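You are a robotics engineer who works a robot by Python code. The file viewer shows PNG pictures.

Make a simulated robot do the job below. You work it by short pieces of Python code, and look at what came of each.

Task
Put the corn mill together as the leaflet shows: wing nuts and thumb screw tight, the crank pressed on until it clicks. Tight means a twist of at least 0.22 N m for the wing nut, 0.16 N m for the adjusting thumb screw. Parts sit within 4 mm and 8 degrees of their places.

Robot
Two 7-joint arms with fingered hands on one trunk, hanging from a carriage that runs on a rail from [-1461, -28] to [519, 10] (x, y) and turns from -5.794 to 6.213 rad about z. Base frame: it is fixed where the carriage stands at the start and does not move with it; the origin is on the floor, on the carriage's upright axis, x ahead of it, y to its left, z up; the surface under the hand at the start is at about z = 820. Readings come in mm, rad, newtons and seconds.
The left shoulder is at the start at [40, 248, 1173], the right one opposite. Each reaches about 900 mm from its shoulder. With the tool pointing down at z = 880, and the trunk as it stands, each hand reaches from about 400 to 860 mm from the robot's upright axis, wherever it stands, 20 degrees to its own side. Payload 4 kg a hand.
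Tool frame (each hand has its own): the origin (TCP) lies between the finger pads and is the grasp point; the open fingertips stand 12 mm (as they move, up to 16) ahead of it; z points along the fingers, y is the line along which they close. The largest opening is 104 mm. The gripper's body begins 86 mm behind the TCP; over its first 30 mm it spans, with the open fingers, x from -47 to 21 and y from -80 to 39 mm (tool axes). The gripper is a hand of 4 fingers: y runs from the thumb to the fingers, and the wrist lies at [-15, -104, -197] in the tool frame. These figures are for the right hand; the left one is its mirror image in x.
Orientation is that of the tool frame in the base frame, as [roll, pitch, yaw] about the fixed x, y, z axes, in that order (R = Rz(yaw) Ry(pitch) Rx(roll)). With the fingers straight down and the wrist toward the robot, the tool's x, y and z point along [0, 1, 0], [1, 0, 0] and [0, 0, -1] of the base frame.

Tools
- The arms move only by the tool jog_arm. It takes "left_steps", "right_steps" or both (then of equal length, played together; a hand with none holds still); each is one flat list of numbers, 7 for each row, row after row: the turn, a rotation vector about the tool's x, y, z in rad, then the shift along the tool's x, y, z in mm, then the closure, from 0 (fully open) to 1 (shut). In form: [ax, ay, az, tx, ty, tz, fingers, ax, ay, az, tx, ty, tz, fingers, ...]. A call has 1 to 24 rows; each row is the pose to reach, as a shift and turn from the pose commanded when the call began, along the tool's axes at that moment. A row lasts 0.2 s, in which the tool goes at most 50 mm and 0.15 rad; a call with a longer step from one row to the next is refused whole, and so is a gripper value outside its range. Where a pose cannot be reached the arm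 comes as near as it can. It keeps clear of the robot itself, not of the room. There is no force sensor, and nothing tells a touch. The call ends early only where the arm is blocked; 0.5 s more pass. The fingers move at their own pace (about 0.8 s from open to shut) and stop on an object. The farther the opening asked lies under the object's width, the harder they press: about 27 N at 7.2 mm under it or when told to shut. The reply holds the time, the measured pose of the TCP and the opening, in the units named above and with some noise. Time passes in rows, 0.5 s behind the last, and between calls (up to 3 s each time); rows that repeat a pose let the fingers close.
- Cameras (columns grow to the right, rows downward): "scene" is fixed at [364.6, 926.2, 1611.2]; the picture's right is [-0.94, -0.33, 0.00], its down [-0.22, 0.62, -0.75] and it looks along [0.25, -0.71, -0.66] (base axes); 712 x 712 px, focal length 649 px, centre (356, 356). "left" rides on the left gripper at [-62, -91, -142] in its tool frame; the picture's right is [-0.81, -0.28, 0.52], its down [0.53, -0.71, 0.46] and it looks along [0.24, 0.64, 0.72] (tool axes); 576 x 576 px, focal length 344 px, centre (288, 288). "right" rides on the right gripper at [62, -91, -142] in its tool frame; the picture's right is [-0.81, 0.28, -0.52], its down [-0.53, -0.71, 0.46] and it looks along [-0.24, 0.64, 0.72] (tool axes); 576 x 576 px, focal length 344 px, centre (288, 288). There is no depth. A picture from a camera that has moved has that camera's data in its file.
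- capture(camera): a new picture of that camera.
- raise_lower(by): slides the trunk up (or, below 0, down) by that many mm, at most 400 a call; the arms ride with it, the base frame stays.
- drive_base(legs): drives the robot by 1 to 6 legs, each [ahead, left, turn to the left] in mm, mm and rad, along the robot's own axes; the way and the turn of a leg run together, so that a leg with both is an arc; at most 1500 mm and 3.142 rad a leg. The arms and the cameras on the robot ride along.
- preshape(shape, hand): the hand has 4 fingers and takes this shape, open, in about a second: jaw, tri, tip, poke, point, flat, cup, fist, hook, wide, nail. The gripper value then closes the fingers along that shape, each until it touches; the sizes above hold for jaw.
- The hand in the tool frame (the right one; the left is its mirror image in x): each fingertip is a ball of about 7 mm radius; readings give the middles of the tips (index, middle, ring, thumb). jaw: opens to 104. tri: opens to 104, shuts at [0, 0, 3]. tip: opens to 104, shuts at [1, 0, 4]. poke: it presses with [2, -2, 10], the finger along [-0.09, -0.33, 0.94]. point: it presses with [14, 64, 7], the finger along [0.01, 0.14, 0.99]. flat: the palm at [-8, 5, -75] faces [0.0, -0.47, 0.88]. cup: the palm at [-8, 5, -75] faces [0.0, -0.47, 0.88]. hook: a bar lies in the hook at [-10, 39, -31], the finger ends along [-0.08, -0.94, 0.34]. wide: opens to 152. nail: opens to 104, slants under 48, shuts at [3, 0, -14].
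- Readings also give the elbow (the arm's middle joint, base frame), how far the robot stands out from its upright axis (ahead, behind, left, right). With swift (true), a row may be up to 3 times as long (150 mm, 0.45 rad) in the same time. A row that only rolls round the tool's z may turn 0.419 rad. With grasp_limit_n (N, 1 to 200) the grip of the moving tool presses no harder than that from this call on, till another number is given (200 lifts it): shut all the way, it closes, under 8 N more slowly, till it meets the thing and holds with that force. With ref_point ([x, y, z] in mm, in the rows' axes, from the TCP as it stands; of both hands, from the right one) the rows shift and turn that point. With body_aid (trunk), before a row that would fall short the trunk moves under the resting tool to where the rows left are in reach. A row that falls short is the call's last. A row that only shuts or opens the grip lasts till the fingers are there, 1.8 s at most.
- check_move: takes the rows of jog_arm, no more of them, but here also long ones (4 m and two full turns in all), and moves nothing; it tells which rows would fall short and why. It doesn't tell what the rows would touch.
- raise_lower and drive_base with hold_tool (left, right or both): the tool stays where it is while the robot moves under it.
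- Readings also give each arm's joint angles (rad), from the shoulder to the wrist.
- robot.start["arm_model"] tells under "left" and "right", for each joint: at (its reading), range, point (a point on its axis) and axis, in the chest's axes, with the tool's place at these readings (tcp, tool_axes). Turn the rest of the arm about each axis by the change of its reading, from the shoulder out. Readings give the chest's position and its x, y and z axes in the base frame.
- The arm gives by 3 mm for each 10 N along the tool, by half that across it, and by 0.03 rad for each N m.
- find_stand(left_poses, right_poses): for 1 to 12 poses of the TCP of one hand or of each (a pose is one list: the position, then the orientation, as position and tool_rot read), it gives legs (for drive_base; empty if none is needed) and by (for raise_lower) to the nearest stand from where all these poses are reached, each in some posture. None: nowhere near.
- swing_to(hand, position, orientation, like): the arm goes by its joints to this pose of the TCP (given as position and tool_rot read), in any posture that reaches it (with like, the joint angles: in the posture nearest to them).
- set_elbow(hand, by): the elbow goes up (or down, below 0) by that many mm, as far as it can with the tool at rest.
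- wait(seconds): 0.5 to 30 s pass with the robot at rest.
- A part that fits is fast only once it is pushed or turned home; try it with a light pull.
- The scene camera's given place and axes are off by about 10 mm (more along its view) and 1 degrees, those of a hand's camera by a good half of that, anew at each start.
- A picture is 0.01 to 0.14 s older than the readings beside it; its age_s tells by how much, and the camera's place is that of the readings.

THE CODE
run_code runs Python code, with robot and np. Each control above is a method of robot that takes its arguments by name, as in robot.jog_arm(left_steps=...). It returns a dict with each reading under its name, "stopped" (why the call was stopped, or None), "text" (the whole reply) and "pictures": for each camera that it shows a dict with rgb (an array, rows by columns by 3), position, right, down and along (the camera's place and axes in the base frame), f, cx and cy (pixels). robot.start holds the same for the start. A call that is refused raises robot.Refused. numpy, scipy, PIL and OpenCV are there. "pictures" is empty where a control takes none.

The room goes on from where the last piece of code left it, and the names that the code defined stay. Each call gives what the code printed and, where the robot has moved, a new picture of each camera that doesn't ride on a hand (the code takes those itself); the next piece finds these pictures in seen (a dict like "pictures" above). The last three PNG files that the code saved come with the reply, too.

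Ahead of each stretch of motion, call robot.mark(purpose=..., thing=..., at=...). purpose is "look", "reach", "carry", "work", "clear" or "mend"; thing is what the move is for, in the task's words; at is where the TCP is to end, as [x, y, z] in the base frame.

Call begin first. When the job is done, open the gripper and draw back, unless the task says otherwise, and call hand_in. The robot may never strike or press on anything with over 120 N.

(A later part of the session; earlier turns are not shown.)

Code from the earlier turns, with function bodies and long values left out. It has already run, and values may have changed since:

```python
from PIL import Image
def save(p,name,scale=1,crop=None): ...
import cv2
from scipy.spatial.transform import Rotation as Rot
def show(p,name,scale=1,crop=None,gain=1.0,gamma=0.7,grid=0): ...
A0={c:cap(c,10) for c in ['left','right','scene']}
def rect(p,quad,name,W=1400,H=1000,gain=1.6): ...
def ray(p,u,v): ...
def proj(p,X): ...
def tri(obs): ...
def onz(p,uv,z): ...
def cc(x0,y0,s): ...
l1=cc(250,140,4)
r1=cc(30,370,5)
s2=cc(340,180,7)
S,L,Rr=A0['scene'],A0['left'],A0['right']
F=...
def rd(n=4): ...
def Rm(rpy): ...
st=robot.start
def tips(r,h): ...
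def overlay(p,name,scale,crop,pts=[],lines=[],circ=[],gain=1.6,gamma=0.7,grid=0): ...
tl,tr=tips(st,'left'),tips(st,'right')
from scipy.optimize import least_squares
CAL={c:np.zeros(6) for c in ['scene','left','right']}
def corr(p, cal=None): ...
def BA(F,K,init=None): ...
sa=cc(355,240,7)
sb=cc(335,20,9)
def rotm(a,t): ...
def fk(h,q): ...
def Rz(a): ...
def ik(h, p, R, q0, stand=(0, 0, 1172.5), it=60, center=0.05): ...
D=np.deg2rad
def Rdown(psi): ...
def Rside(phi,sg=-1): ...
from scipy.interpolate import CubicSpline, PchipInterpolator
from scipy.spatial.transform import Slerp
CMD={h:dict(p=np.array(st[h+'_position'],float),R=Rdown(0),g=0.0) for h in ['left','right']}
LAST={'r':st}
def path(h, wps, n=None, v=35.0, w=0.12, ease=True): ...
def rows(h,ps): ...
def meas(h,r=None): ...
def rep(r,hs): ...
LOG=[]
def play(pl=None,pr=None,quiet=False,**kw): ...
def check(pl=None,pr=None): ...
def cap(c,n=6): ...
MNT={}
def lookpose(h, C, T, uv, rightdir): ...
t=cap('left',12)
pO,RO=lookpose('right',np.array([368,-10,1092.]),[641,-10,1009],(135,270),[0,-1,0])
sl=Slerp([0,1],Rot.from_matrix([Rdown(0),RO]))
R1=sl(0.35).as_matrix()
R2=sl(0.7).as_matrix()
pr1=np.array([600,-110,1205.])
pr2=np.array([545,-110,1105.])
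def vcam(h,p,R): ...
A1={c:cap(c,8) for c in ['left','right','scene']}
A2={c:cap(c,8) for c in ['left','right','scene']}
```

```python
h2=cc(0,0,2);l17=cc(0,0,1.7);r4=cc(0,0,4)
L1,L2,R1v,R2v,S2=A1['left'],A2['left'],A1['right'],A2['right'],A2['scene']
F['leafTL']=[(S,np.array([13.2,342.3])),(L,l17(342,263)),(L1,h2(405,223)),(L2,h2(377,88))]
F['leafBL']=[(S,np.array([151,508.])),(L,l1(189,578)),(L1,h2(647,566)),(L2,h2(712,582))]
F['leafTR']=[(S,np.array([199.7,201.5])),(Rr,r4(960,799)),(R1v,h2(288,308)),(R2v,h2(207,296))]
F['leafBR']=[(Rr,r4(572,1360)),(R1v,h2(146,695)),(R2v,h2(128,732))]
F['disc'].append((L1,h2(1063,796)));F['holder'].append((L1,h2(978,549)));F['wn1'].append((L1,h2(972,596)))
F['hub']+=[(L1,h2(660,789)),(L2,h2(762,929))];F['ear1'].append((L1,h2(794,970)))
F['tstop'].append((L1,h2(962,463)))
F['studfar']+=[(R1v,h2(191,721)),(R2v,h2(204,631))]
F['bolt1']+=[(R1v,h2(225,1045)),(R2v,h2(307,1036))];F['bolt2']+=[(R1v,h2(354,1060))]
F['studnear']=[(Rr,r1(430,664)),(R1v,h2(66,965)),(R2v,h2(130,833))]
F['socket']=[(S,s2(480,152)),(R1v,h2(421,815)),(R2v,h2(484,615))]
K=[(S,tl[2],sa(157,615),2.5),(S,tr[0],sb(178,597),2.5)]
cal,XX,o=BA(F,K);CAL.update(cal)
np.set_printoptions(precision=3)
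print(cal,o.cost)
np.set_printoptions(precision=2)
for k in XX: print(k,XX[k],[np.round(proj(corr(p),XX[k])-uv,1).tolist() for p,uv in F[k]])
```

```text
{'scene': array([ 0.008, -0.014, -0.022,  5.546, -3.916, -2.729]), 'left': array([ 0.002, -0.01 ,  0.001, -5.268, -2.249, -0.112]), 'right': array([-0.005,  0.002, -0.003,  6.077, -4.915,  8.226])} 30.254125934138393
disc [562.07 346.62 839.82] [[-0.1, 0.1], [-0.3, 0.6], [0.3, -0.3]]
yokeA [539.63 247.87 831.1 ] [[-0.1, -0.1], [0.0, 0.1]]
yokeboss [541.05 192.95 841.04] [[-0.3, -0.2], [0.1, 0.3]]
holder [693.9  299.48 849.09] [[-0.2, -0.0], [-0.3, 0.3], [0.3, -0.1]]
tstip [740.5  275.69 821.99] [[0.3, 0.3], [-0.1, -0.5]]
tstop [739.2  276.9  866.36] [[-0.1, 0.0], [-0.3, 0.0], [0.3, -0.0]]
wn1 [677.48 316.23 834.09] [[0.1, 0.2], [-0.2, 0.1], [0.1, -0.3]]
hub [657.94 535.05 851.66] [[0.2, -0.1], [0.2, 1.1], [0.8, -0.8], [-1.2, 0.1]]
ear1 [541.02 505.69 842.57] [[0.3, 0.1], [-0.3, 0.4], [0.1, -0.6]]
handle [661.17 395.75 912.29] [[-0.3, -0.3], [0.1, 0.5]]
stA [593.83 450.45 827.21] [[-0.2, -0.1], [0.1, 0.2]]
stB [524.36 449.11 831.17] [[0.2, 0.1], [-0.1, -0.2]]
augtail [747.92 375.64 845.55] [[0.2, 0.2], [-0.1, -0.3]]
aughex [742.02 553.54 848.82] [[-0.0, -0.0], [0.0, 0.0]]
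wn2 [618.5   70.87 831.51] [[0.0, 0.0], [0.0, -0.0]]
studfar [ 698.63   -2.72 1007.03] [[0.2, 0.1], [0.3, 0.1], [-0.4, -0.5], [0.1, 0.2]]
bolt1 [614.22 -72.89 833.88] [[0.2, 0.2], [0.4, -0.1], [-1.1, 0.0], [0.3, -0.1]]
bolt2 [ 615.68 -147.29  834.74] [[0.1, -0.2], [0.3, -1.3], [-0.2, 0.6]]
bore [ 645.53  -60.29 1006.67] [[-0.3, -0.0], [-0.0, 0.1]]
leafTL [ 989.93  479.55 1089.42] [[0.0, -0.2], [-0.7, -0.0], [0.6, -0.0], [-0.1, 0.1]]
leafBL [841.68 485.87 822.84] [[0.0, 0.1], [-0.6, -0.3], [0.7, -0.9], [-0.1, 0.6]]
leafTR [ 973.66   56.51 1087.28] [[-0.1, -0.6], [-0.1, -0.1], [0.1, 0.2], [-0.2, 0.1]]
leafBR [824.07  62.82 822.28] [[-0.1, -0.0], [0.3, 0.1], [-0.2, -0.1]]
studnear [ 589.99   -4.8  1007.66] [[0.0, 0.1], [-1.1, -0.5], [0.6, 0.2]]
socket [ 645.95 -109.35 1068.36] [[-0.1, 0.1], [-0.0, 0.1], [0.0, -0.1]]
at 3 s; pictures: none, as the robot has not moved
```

```python
for h in ['left','right']:
    for A,rr in ((A0,st),(A1,LOG[0][1]),(A2,LOG[1][1])):
        p=A[h];B=np.stack([p['right'],p['down'],p['along']],1);pp,R=meas(h,rr)
        M=R.T@B
        if A is A0: M0=M
        print(h,R.T@(p['position']-pp),1000*Rot.from_matrix(M@M0.T).as_rotvec())
def gray(p):
    if 'g' not in p: p['g']=p['rgbf'].mean(2).astype(np.float32)
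    return p['g']
def patch(p,X,e1,e2,half,step,cp=None):
    cp=cp or corr(p);a=np.arange(-half,half+step/2,step);U,V=np.meshgrid(a,a)
    uv=proj(cp,X+U[...,None]*e1+V[...,None]*e2)-0.5
    ok=uv.min()>1 and uv.max()<p['rgb'].shape[0]-2
    return cv2.remap(gray(p),uv[...,0].astype(np.float32),uv[...,1].astype(np.float32),cv2.INTER_CUBIC),ok
def match(pref,p,X,e1,e2,half=14,step=0.4,srch=6,blur=2.5):
    T,ok1=patch(pref,X,e1,e2,half,step);I,ok2=patch(p,X,e1,e2,half+srch,step)
    if not(ok1 and ok2): return None
    T=cv2.GaussianBlur(T,(0,0),blur);I=cv2.GaussianBlur(I,(0,0),blur)
    c=cv2.matchTemplate(I,T,cv2.TM_CCOEFF_NORMED);j,i=np.unravel_index(c.argmax(),c.shape)
    if min(i,j)==0 or max(i,j)==c.shape[0]-1: return None
    dx=(c[j,i-1]-c[j,i+1])/(2*(c[j,i-1]-2*c[j,i]+c[j,i+1]));dy=(c[j-1,i]-c[j+1,i])/(2*(c[j-1,i]-2*c[j,i]+c[j+1,i]))
    m=(c.shape[0]-1)/2
    return proj(corr(p),X+e1*(i+dx-m)*step+e2*(j+dy-m)*step),c.max(),T.std()
TL,TR,BL,BR=[XX['leaf'+k] for k in ('TL','TR','BL','BR')]
le1=(TR-TL+BR-BL);le1/=np.linalg.norm(le1);le2=(BL-TL+BR-TR);le2-=le1*(le2@le1);le2/=np.linalg.norm(le2)
LW,LH=np.linalg.norm(TR-TL),np.linalg.norm(BL-TL);print(LW,LH)
# textured spots, from the rectified scene picture (1400x1000)
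spots=[(70,50),(180,50),(270,50),(370,50),(480,50),(45,125),(210,160),(130,190),(210,345),(375,125),(490,245),(540,355),(650,130),(710,125),(820,285),(990,130),(1050,125),(1160,290),(1340,130),(1270,260),(45,420),(130,545),(220,645),(320,420),(375,420),(455,565),(530,600),(650,425),(710,420),(812,590),(990,428),(1055,425),(1275,600),(1180,635),(1125,510),(45,710),(188,780),(320,715),(605,745),(545,835),(680,900),(605,950),(920,720),(1090,720),(1280,680),(910,860),(1250,868),(1335,430)]
LP=[TL+le1*u/1400*LW+le2*v/1000*LH for u,v in spots]
VIEWS=[S,L,L1,L2,Rr,R1v,R2v]
def leafmatch(views):
    out={}
    for i,X in enumerate(LP):
        o=[(S,proj(corr(S),X))]
        for p in views:
            if p is S: continue
            m=match(S,p,X,le1,le2)
            if m and m[1]>0.85: o.append((p,m[0]))
        if len(o)>1: out['lf%d'%i]=o
    return out
FL=leafmatch(VIEWS);print(len(FL),sum(len(o) for o in FL.values()))
from scipy.sparse import lil_matrix
DV={}
def corr(p,cal=None,dv=None):
    cal=(CAL[p['cam']] if cal is None else cal)+(DV.get(id(p),np.zeros(6)) if dv is None else dv)
    B=np.stack([p['right'],p['down'],p['along']],1)
    U,_,Vt=np.linalg.svd(B);B=U@Vt
    q=dict(p);q['position']=np.array(p['position'])+B@cal[3:]
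    B2=B@Rot.from_rotvec(cal[:3]).as_matrix()
    q['right'],q['down'],q['along']=B2.T
    return q
def BA2(F,K=[],sp=0.5,sr=0.0015,apply=True):
    names=list(F);cams=['scene','left','right']
    views={}
    for k in names:
        for p,uv in F[k]: views[id(p)]=p
    vids=[i for i in views if views[i]['cam']!='scene'];nv=len(vids)
    ob={i:([],[],[]) for i in views}
    for j,k in enumerate(names):
        for p,uv in F[k]:
            ob[id(p)][0].append(j);ob[id(p)][1].append(uv);ob[id(p)][2].append(0.25 if k.startswith('lf') or k.startswith('m_') else 0.5)
    ob={i:tuple(np.array(a) for a in v) for i,v in ob.items()}
    X0=np.array([tri([(corr(p),uv) for p,uv in F[k]])[0] for k in names])
    def res(x):
        cal={c:x[6*i:6*i+6] for i,c in enumerate(cams)};dv=dict(zip(vids,x[18:18+6*nv].reshape(-1,6)))
        X=x[18+6*nv:].reshape(-1,3);out=[];cs={}
        for i,p in views.items():
            cs[i]=corr(p,cal[p['cam']],dv.get(i,np.zeros(6)));j,uv,s=ob[i]
            out.append(((proj(cs[i],X[j])-uv)/s[:,None]).ravel())
        for p,Xk,uv,s in K: out.append((proj(cs[id(p)],Xk)-uv)/s)
        for c in cams:
            s=1 if c=='scene' else .6
            out+=[cal[c][:3]/(0.015*s),cal[c][3:]/(10*s)]
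        for i in vids: out+=[dv[i][:3]/sr,dv[i][3:]/sp]
        return np.concatenate(out)
    x0=np.r_[np.concatenate([CAL[c] for c in cams]),np.concatenate([DV.get(i,np.zeros(6)) for i in vids]),X0.ravel()]
    o=least_squares(res,x0,loss='soft_l1',f_scale=1.5,x_scale='jac',max_nfev=25)
    cov=np.linalg.inv(o.jac.T@o.jac);sd=np.sqrt(np.diag(cov))
    if apply:
        CAL.update({c:o.x[6*i:6*i+6] for i,c in enumerate(cams)});DV.update(dict(zip(vids,o.x[18:18+6*nv].reshape(-1,6))))
    for i,c in enumerate(cams): print(c,o.x[6*i:6*i+3]*1000,o.x[6*i+3:6*i+6],'sd',sd[6*i:6*i+3]*1000,sd[6*i+3:6*i+6])
    print('cost',o.cost,'n',len(o.fun)-len(o.x))
    return dict(zip(names,o.x[18+6*nv:].reshape(-1,3))),dict(zip(names,sd[18+6*nv:].reshape(-1,3)))
XX,SD=BA2({**F,**FL},K)
for i in DV: print(DV[i][:3]*1000,DV[i][3:])
for k in F: print(k,XX[k],SD[k])
```

```text
left [ -63.72  -92.04 -142.79] [-0. -0.  0.]
left [ -61.22  -91.22 -141.21] [-1.31  1.33  0.55]
left [ -62.32  -91.12 -142.31] [-2.07 -0.44  1.06]
right [  63.24  -90.89 -141.64] [-0. -0. -0.]
right [  62.47  -89.32 -142.45] [-3.61  0.15  1.29]
right [  64.15  -90.55 -141.58] [-1.39  0.67  3.77]
423.35395691297026 305.0851235734994
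48 203
scene [  8.   -11.76 -20.54] [ 2.83 -3.03  2.04] sd [3.08 2.99 3.83] [2.9  3.19 4.49]
left [ 8.91 -9.67  6.47] [-6.29  1.85  2.47] sd [3.35 3.07 3.71] [3.61 2.55 2.4 ]
right [-2.26  4.68 -0.51] [-0.33 -3.51  7.02] sd [3.32 3.26 3.88] [2.82 2.59 3.57]
cost 32.67917969183795 n 333
[-0.44 -1.46  0.23] [-0.16  0.15 -0.08]
[ 1.14  1.58 -0.57] [ 0.17 -0.26 -0.06]
[-0.38 -0.29  0.49] [-0.04  0.12  0.16]
[ 0.9   0.36 -0.29] [0.12 0.12 0.12]
[-1.17 -0.13  1.26] [-0.3  -0.22 -0.16]
[ 0.14 -0.11 -0.88] [0.16 0.07 0.08]
disc [561.3  350.06 843.84] [2.48 3.58 3.19]
yokeA [538.32 253.01 835.68] [2.54 3.67 3.31]
yokeboss [539.31 198.83 845.58] [2.55 3.7  3.38]
holder [691.57 302.42 852.2 ] [2.6  3.55 3.17]
tstip [737.9  279.02 825.58] [2.8  3.64 3.36]
tstop [736.54 279.59 868.82] [2.64 3.55 3.16]
wn1 [675.33 319.16 837.58] [2.63 3.56 3.26]
hub [657.26 536.17 855.3 ] [2.58 3.51 3.18]
ear1 [541.62 507.16 845.86] [2.55 3.58 3.21]
handle [659.8  398.07 915.  ] [2.52 3.52 3.08]
stA [593.21 452.78 831.44] [2.61 3.6  3.26]
stB [524.42 451.77 835.54] [2.57 3.63 3.26]
augtail [745.7  377.92 849.01] [2.69 3.57 3.23]
aughex [740.5  554.16 852.58] [2.75 3.54 3.37]
wn2 [617.26  75.42 834.08] [2.48 3.65 3.14]
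studfar [ 695.96    2.28 1007.76] [2.35 3.56 2.71]
bolt1 [612.63 -66.99 836.58] [2.54 3.73 3.11]
bolt2 [ 613.45 -140.07  838.17] [2.65 3.87 3.52]
bore [ 643.16  -54.54 1007.9 ] [2.41 3.73 3.06]
leafTL [ 987.44  479.41 1088.93] [2.64 3.53 2.99]
leafBL [838.75 486.94 826.44] [2.79 3.52 3.29]
leafTR [ 969.32   60.42 1087.68] [2.59 3.63 2.82]
leafBR [821.63  67.17 824.47] [3.02 3.64 3.47]
studnear [ 588.21    0.38 1008.35] [2.29 3.57 2.75]
socket [ 643.15 -103.04 1068.43] [2.42 3.68 2.81]
at 3 s; pictures: none, as the robot has not moved
```

```python
def Rd(psi): return Rdown(psi)
ya=np.rad2deg(np.arctan2(745.7-740.5,554.16-377.92));print(ya)
r=play(path('left',[([735,504,965],Rd(ya),0.3),([743,503,925],Rd(ya),0.33)],n=6),path('right',[(pO,RO)],n=6))
A3={c:cap(c,8) for c in ['left','right','scene']}
show(A3['left'],'a.png',2,gain=1.6);show(A3['right'],'b.png',2,gain=1.6)
```

```text
1.6900342779510769
left t 5.1 pos [742.1 502.9 926.4] d [-0.9 -0.1  1.4] drot(deg) [ 0.17  0.15 -0.19] gap 72.1 q [ 1.16  0.64 -0.58  0.7   0.9  -1.1  -0.17]
right t 5.1 pos [ 506.8  -83.9 1003.9] d [-0.28 -0.06 -1.34] drot(deg) [ 0.33 -0.2   0.08] gap 103.8 q [ 1.81  0.57 -2.07  2.34 -2.86  1.76 -0.55]
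at 5 s; pictures: scene, a.png, b.png
```

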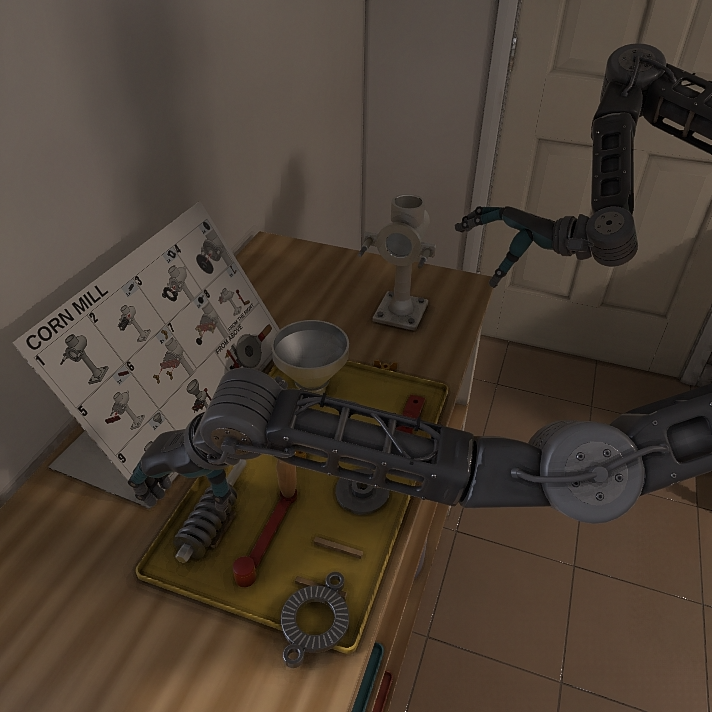

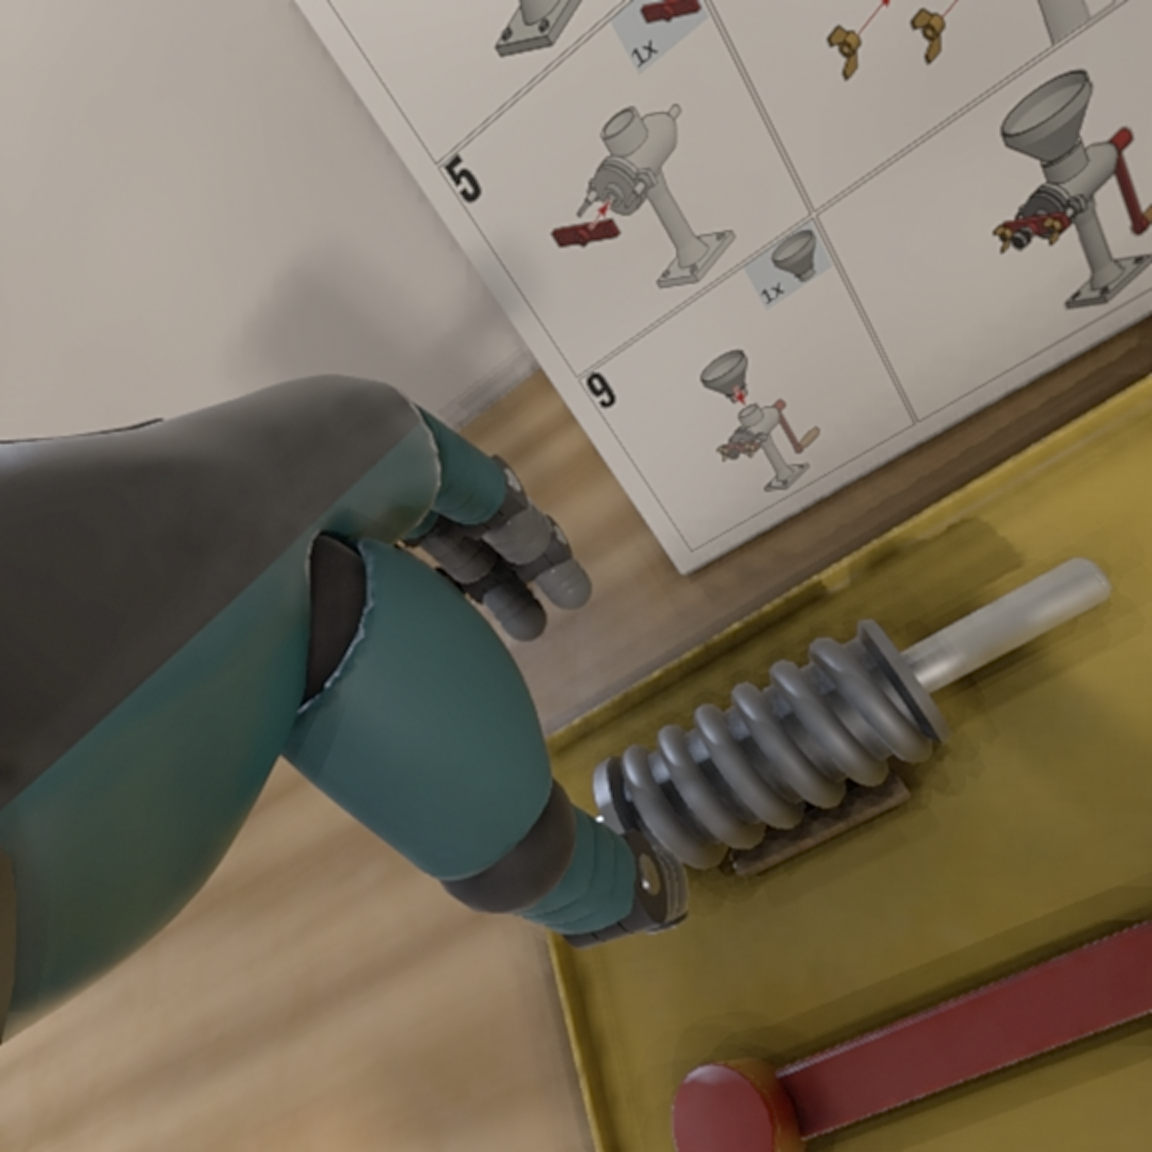

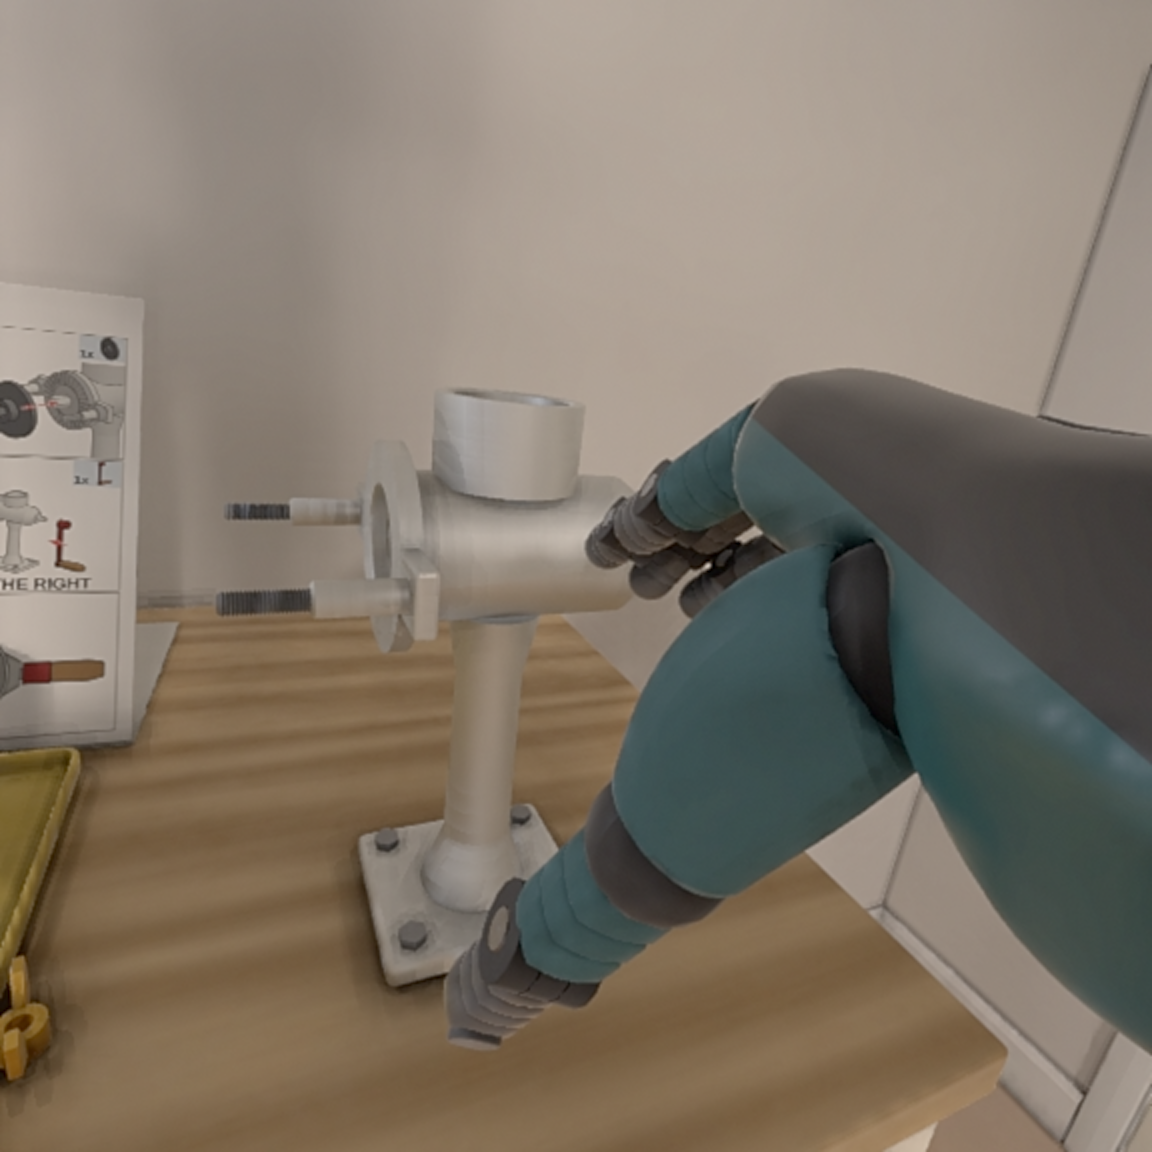

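```python
L3,R3v=A3['left'],A3['right']
show(L3,'a.png',4.5,(270,240,576,480),gain=1.8,grid=20)
show(R3v,'b.png',6,(95,180,315,340),gain=1.7,grid=20)
show(L2,'c.png',6,(300,260,520,420),gain=1.8,grid=20)
```

```text
at 5 s; pictures: a.png, b.png, c.png
```

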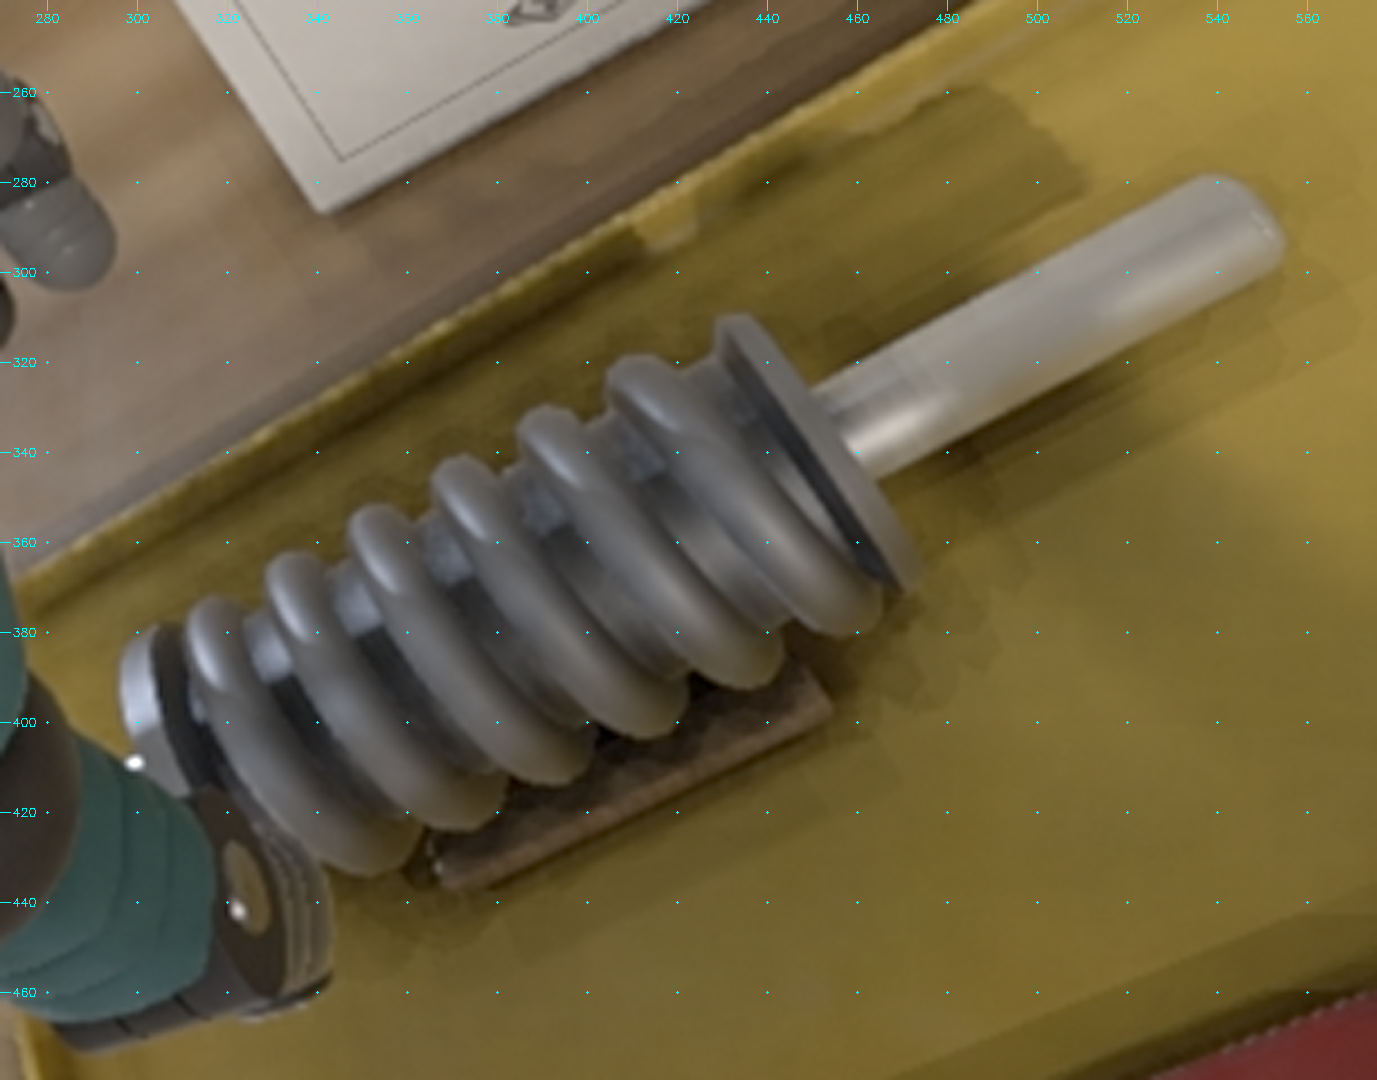

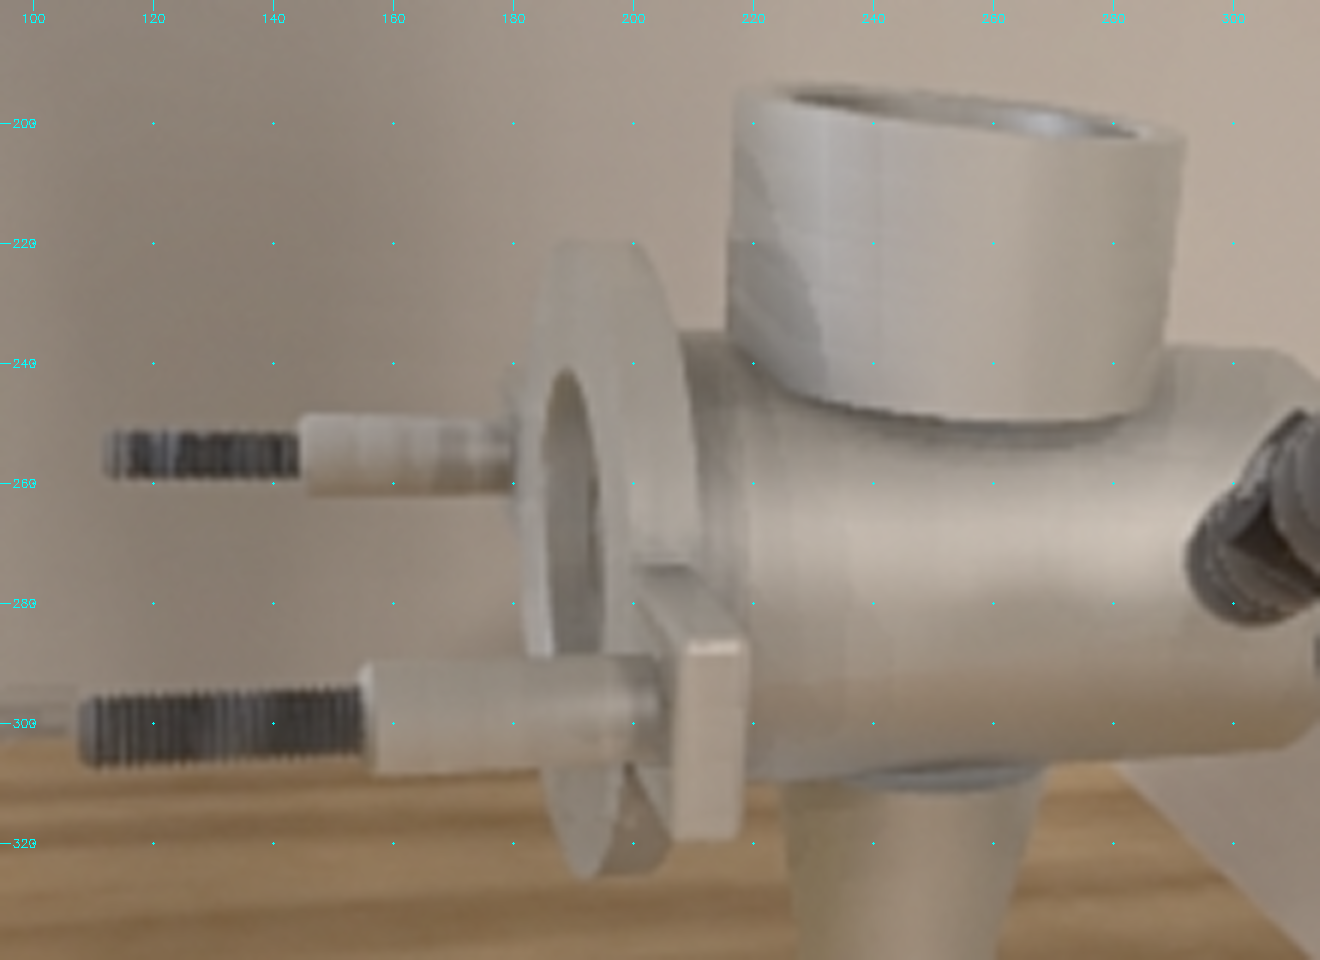

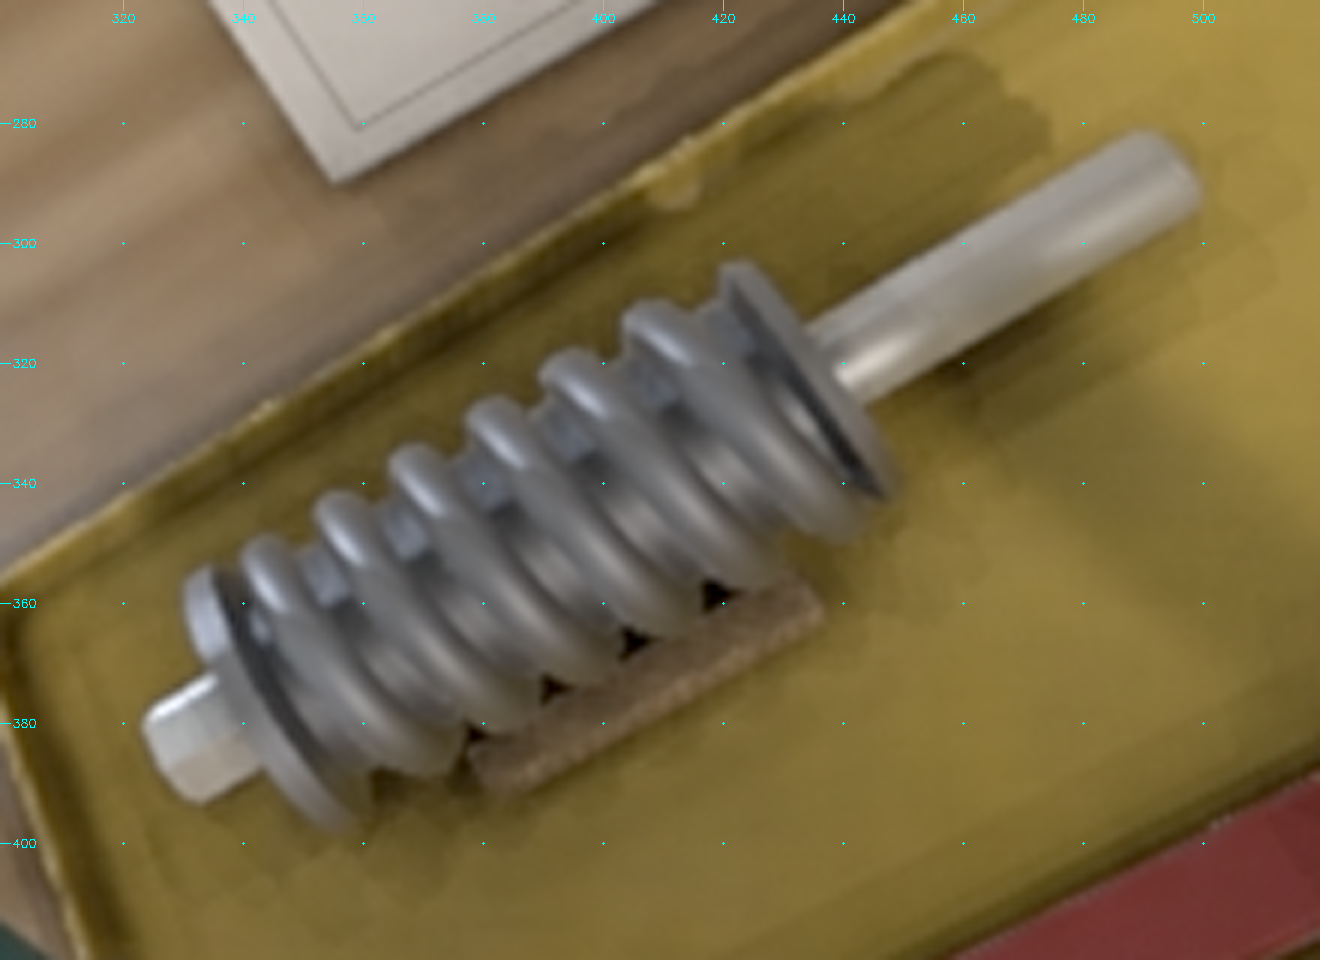

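```python
b6=cc(95,180,6);a45=cc(270,240,4.5)
F['studfar'].append((R3v,b6(108,455)));F['studnear'].append((R3v,b6(86,732)))
F['bolt1'].append((R3v,h2(412,934)));F['bolt3']=[(Rr,r1(708,430)),(R2v,h2(317,912)),(R3v,h2(387,838))]
F['bolt4']=[(R2v,h2(449,908)),(R3v,h2(521,813))]
F['leafTR'].append((R3v,h2(144,299)));F['leafBR'].append((R3v,h2(133,744)));F['leafBL'].append((L3,a45(324,215)))
VIEWS+=[L3,R3v];LP=[XX.get('lf%d'%i,LP[i]) for i in range(len(LP))]
FL=leafmatch(VIEWS)
XX,SD=BA2({**F,**FL},K)
def basis(a):
    a=np.array(a,float);a/=np.linalg.norm(a);t=np.array([0,0,1.]) if abs(a[2])<.9 else np.array([0,1.,0]);e1=np.cross(a,t);e1/=np.linalg.norm(e1);return a,e1,np.cross(e1,a)
def circ(C,a,r,n=48,a0=0,a1=360):
    a,e1,e2=basis(a);t=D(np.linspace(a0,a1,n))[:,None]
    return np.array(C)+r*(np.cos(t)*e1+np.sin(t)*e2),-np.sin(t)*e1+np.cos(t)*e2
def arc(cp,C,a,r,mid,half,n=14):
    # arc about the direction toward the camera (mid=0) or away from it (mid=180)
    a=np.array(a,float)/np.linalg.norm(a);e1=cp['position']-C;e1=e1-a*(e1@a);e1/=np.linalg.norm(e1);e2=np.cross(a,e1)
    t=D(np.linspace(mid-half,mid+half,n))[:,None]
    return np.array(C)+r*(np.cos(t)*e1+np.sin(t)*e2),-np.sin(t)*e1+np.cos(t)*e2
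def sil(cp,P0,P1,r,side,n=8):
    P0=np.array(P0,float);P1=np.array(P1,float);a=(P1-P0)/np.linalg.norm(P1-P0);e1=cp['position']-P0;e1=e1-a*(e1@a);d=np.linalg.norm(e1);e1/=d;e2=np.cross(a,e1)
    c=r/d;off=r*(c*e1+side*np.sqrt(1-c*c)*e2);t=np.linspace(0,1,n)[:,None]
    return P0+t*(P1-P0)+off,np.tile(a,(n,1))
def seg(P0,P1,n=8):
    P0=np.array(P0,float);P1=np.array(P1,float);t=np.linspace(0,1,n)[:,None];return P0+t*(P1-P0),np.tile((P1-P0)/np.linalg.norm(P1-P0),(n,1))
def cyl(cp,P0,P1,r,n=8): return [sil(cp,P0,P1,r,1,n),sil(cp,P0,P1,r,-1,n)]
def edges(p,cp,X,T,rng):
    uv=proj(cp,X);t=proj(cp,X+0.3*T)-uv;t/=np.linalg.norm(t,axis=1)[:,None]+1e-9;nn=np.stack([-t[:,1],t[:,0]],1)
    s=np.arange(-rng-1,rng+1.01,0.125);prof=0
    im=np.sqrt(p['rgbf']).astype(np.float32)
    for k in (-0.7,0,0.7):
        Q=uv[:,None]+s[None,:,None]*nn[:,None]+k*t[:,None]-0.5
        prof=prof+cv2.remap(im,Q[...,0].astype(np.float32),Q[...,1].astype(np.float32),cv2.INTER_CUBIC)/3
    g=np.linalg.norm(prof[:,10:]-prof[:,:-10],axis=2);sc=s[5:-5]
    lm=np.zeros_like(g,bool);lm[:,1:-1]=(g[:,1:-1]>=g[:,:-2])&(g[:,1:-1]>=g[:,2:])
    score=g*lm*np.exp(-0.5*(sc/(0.8*rng))**2);i=score.argmax(1);w=(g*lm)[np.arange(len(i)),i]
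    H=p['rgb'].shape[0];ok=(uv.min(1)>3)&(uv.max(1)<H-3)
    return uv+sc[i][:,None]*nn,nn,np.clip((w-0.12)/0.4,0,1)*ok
def cat(l): return np.concatenate([a for a,b in l]),np.concatenate([b for a,b in l])
def efit(model,x0,views,sig=None,rngs=(3,2,1.5,1.2),verbose=True):
    x=np.array(x0,float);x0=x.copy();cps=[corr(p) for p in views];sig=np.full(len(x),50.) if sig is None else np.array(sig,float)
    for rng in rngs:
        E=[edges(p,cp,*cat(model(x,cp)),rng) for p,cp in zip(views,cps)]
        def res(x):
            return np.concatenate([((proj(cp,cat(model(x,cp))[0])-e[0])*e[1]).sum(1)*e[2]/0.3 for cp,e in zip(cps,E)]+[(x-x0)/sig])
        o=least_squares(res,x,loss='cauchy',f_scale=1.5,x_scale='jac');x=o.x
    sd=np.sqrt(np.diag(np.linalg.inv(o.jac.T@o.jac)))
    if verbose: print('fit',x,'\n sd',sd,'med',np.median(np.abs(o.fun[o.fun!=0]))*.3)
    return x
def mshow(p,name,scale,crop,model,x,gain=1.8,extra=[]):
    cp=corr(p);show(p,name,scale,crop,gain);a=np.array(Image.open(name))
    for X,T in model(x,cp)+extra:
        for q in (proj(cp,X)-crop[:2])*scale-.5: cv2.circle(a,(int(q[0]*16),int(q[1]*16)),24,(0,255,0),-1,cv2.LINE_AA,4)
    Image.fromarray(a).save(name);return a
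def mosaic(ims,name,cols=2):
    H=max(a.shape[0] for a in ims);W=max(a.shape[1] for a in ims);n=(len(ims)+cols-1)//cols
    M=np.zeros((H*n,W*cols,3),np.uint8)
    for i,a in enumerate(ims): M[i//cols*H:i//cols*H+a.shape[0],i%cols*W:i%cols*W+a.shape[1]]=a
    Image.fromarray(M).save(name)
def autocrop(p,model,x,size=700,pad=8):
    cp=corr(p);uv=proj(cp,cat(model(x,cp))[0]);H=p['rgb'].shape[0]
    lo=np.clip(uv.min(0)-pad,0,H-2).astype(int);hi=np.clip(uv.max(0)+pad,2,H).astype(int);crop=(lo[0],lo[1],hi[0],hi[1])
    return mshow(p,'/tmp/t.png',size/max(hi-lo),crop,model,x)
def dirv(yaw,pitch=0): return np.array([-np.sin(D(yaw))*np.cos(D(pitch)),np.cos(D(yaw))*np.cos(D(pitch)),np.sin(D(pitch))])
def m_mill(x,cp):
    C=x[:3];a=dirv(x[3]);b=np.cross(a,[0,0,1.]);hs,rt,rp,lp,lt,rb,rf,ys,zs,ro,ri,rbar=x[4:]
    out=[]
    for s in (-1,1):
        P=C+s*hs*b
        out+=cyl(cp,P+a*(lp+3),P+a*(lt-3),rt)+cyl(cp,P+a*8,P+a*(lp-3),rp)
        out+=[arc(cp,P+a*lt,a,rt,180 if (cp['position']-P-a*lt)@a>0 else 0,50,5),arc(cp,P+a*lp,a,rp,0,50,5)]
    out+=[circ(C,a,rb,30),circ(C,a,rf,40)]
    T=C-a*ys+[0,0,zs];out+=[circ(T,[0,0,1],ro,30),circ(T,[0,0,1],ri,30)]+cyl(cp,T-[0,0,3],T-[0,0,22],ro)
    return out
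for k in ['studfar','studnear','bore','socket','bolt1','bolt2','bolt3','bolt4']: print(k,XX[k])
sn,sf=XX['studnear'],XX['studfar'];ym=np.rad2deg(np.arctan2(sf[1]-sn[1],sf[0]-sn[0]))
xm=np.r_[(sn+sf)/2-dirv(ym)*57,ym,54,3.9,6.2,30,57,22,38,48,60,27,22.5,29]
MV=[Rr,R1v,R2v,R3v,S2]
xm=efit(m_mill,xm,MV,rngs=(4,3,2,1.5,1.2))
mosaic([autocrop(p,m_mill,xm) for p in MV[1:]],'a.png')
```

```text
scene [  8.74 -10.58 -19.45] [ 2.01 -2.15  1.84] sd [2.6  2.41 3.39] [2.46 2.76 4.19]
left [11.05 -9.14  6.65] [-5.83  2.79  2.72] sd [2.66 2.55 3.39] [3.44 2.4  2.22]
right [-2.65  6.57  0.55] [-0.37 -2.61  6.75] sd [2.7  2.73 3.49] [2.63 2.36 3.51]
cost 37.67596465677594 n 373
studfar [ 695.28    1.76 1007.72]
studnear [ 587.6     0.01 1008.05]
bore [ 642.48  -55.1  1007.7 ]
socket [ 642.32 -103.49 1068.2 ]
bolt1 [611.92 -67.47 836.76]
bolt2 [ 612.69 -140.51  838.12]
bolt3 [675.36 -66.23 838.36]
bolt4 [ 676.6  -140.72  837.87]
fit [ 642.91  -54.25 1007.71    1.02   53.91    3.35    6.02   30.02   54.47
   24.7    41.94   50.08   61.85   29.98   24.8    29.  ] 
 sd [ 0.03  0.03  0.04  0.03  0.03  0.02  0.03  0.07  0.06  0.13  0.08  0.05
  0.06  0.03  0.07 50.  ] med 0.2429631745463468
at 5 s; pictures: t.png, a.png
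```

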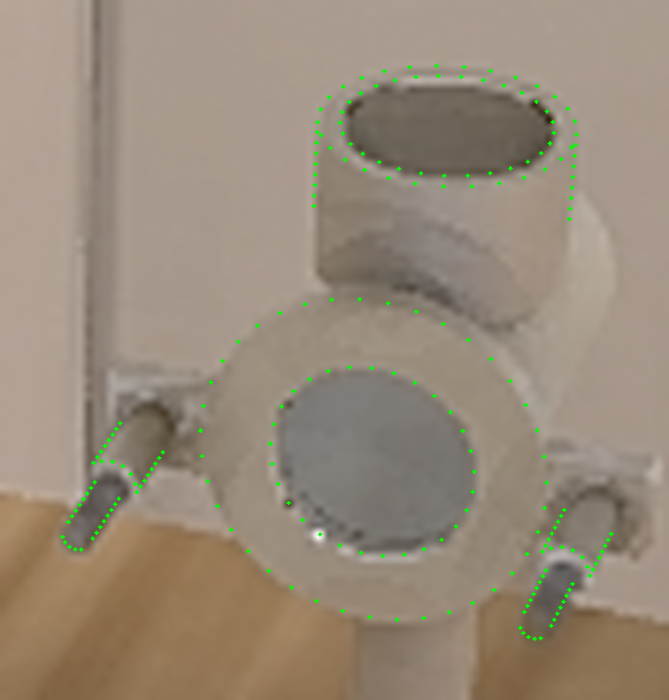

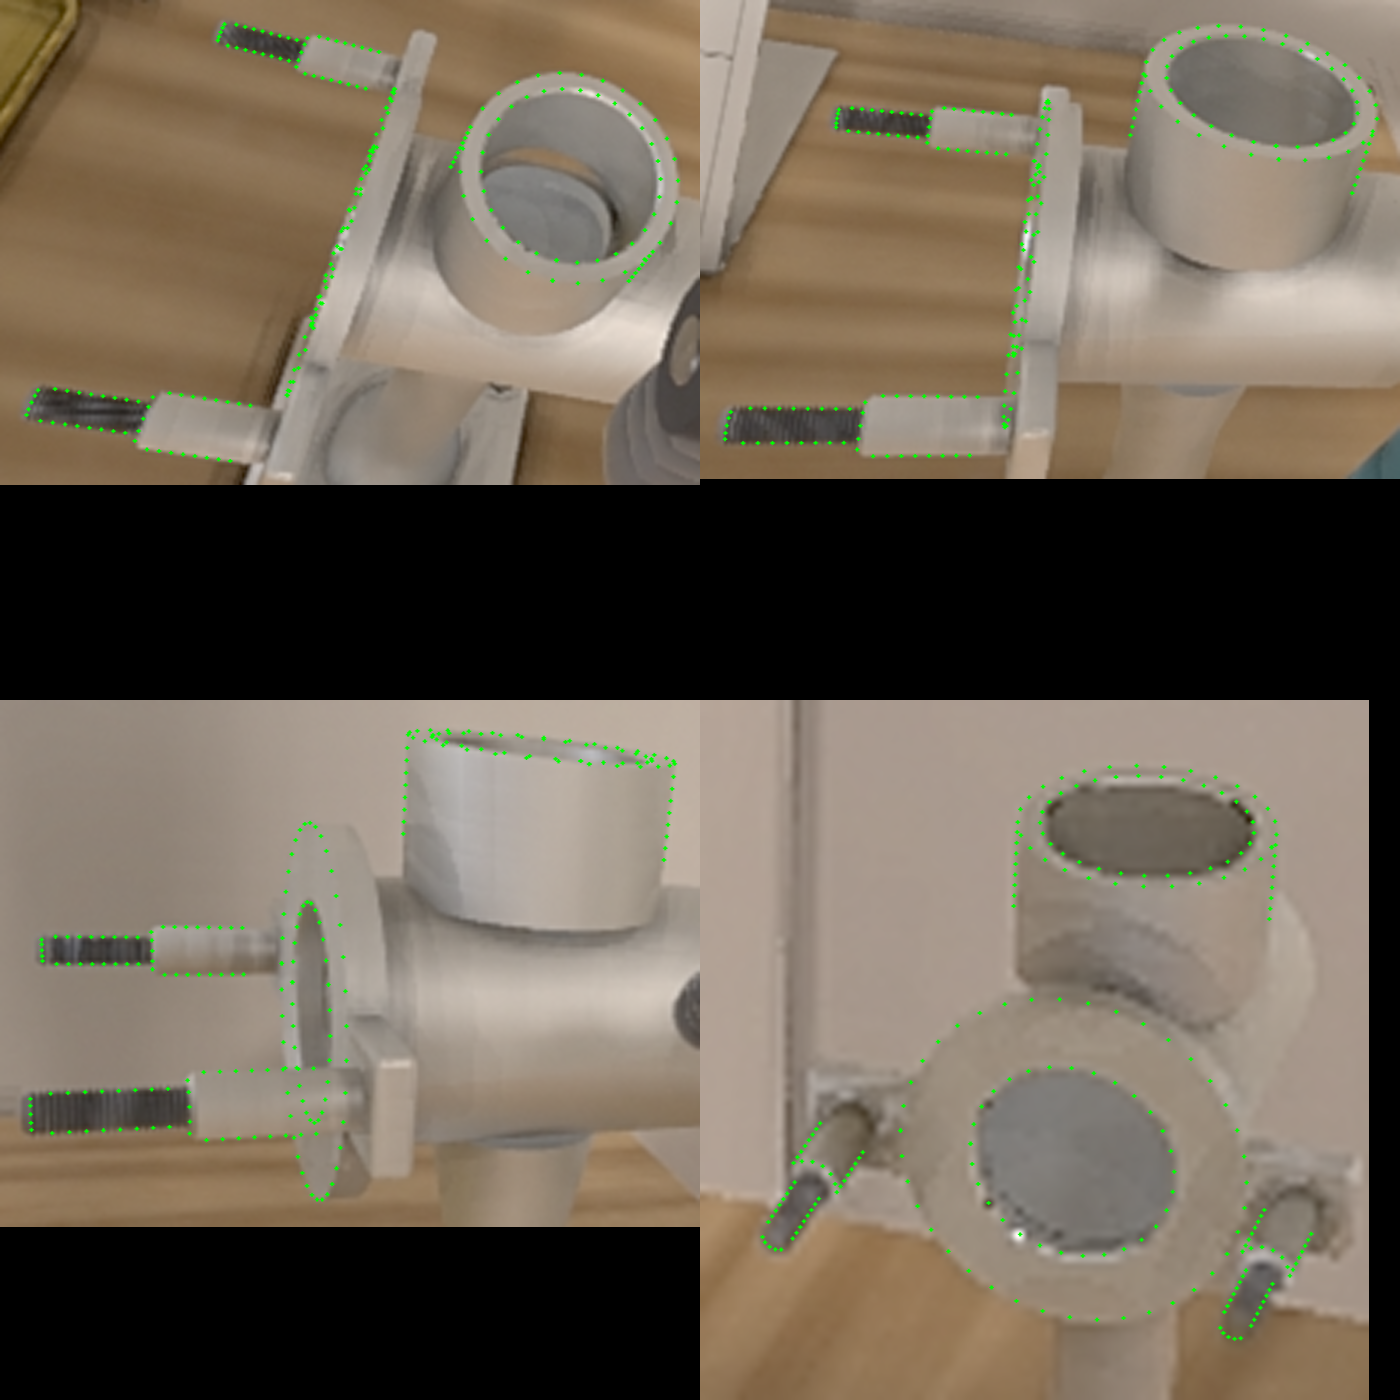

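```python
def m_aug(x,cp):
    # origin: front face of the front collar; a points to the hexagon
    C=x[:3];a=dirv(x[3],x[4]);r,l,lt,rt,tc,lh,rh=x[5:]
    out=cyl(cp,C-a*(l+12),C-a*(lt-4),rt,12)
    s=np.sign((cp['position']-C)@a);s2_=np.sign((cp['position']-C+a*l)@a)
    out+=[arc(cp,C,a,r,0,95,20),arc(cp,C-a*tc,a,r,0,95,20),arc(cp,C-a*l,a,r,0,95,20),arc(cp,C-a*(l-4),a,r,0,95,20),arc(cp,C-a*lt,a,rt-.5,0,60,6)]
    out+=cyl(cp,C+a*5,C+a*(lh-2),rh,4)+[arc(cp,C+a*lh,a,rh-.5,0,50,5)]
    return out
print(XX['augtail'],XX['aughex'])
a_=XX['aughex']-XX['augtail'];a_/=np.linalg.norm(a_)
xa=np.r_[XX['aughex']-a_*18-[0,0,1],1.6,0,23,101,160,6.5,5,17,8.5]
AV=[L1,L2,L3,S]
xa=efit(m_aug,xa,AV,rngs=(4,3,2,1.5,1.2))
mosaic([autocrop(p,m_aug,xa) for p in AV],'a.png')
```

```text
[745.88 377.34 848.39] [740.98 553.7  851.78]
fit [741.75 536.63 849.13   1.41   0.78  22.83 103.12 160.81   7.25   5.47
  18.5    8.41] 
 sd [0.09 0.07 0.16 0.06 0.13 0.08 0.08 0.17 0.03 0.09 0.15 0.1 ] med 0.19929062826430252
at 5 s; pictures: t.png, a.png
```

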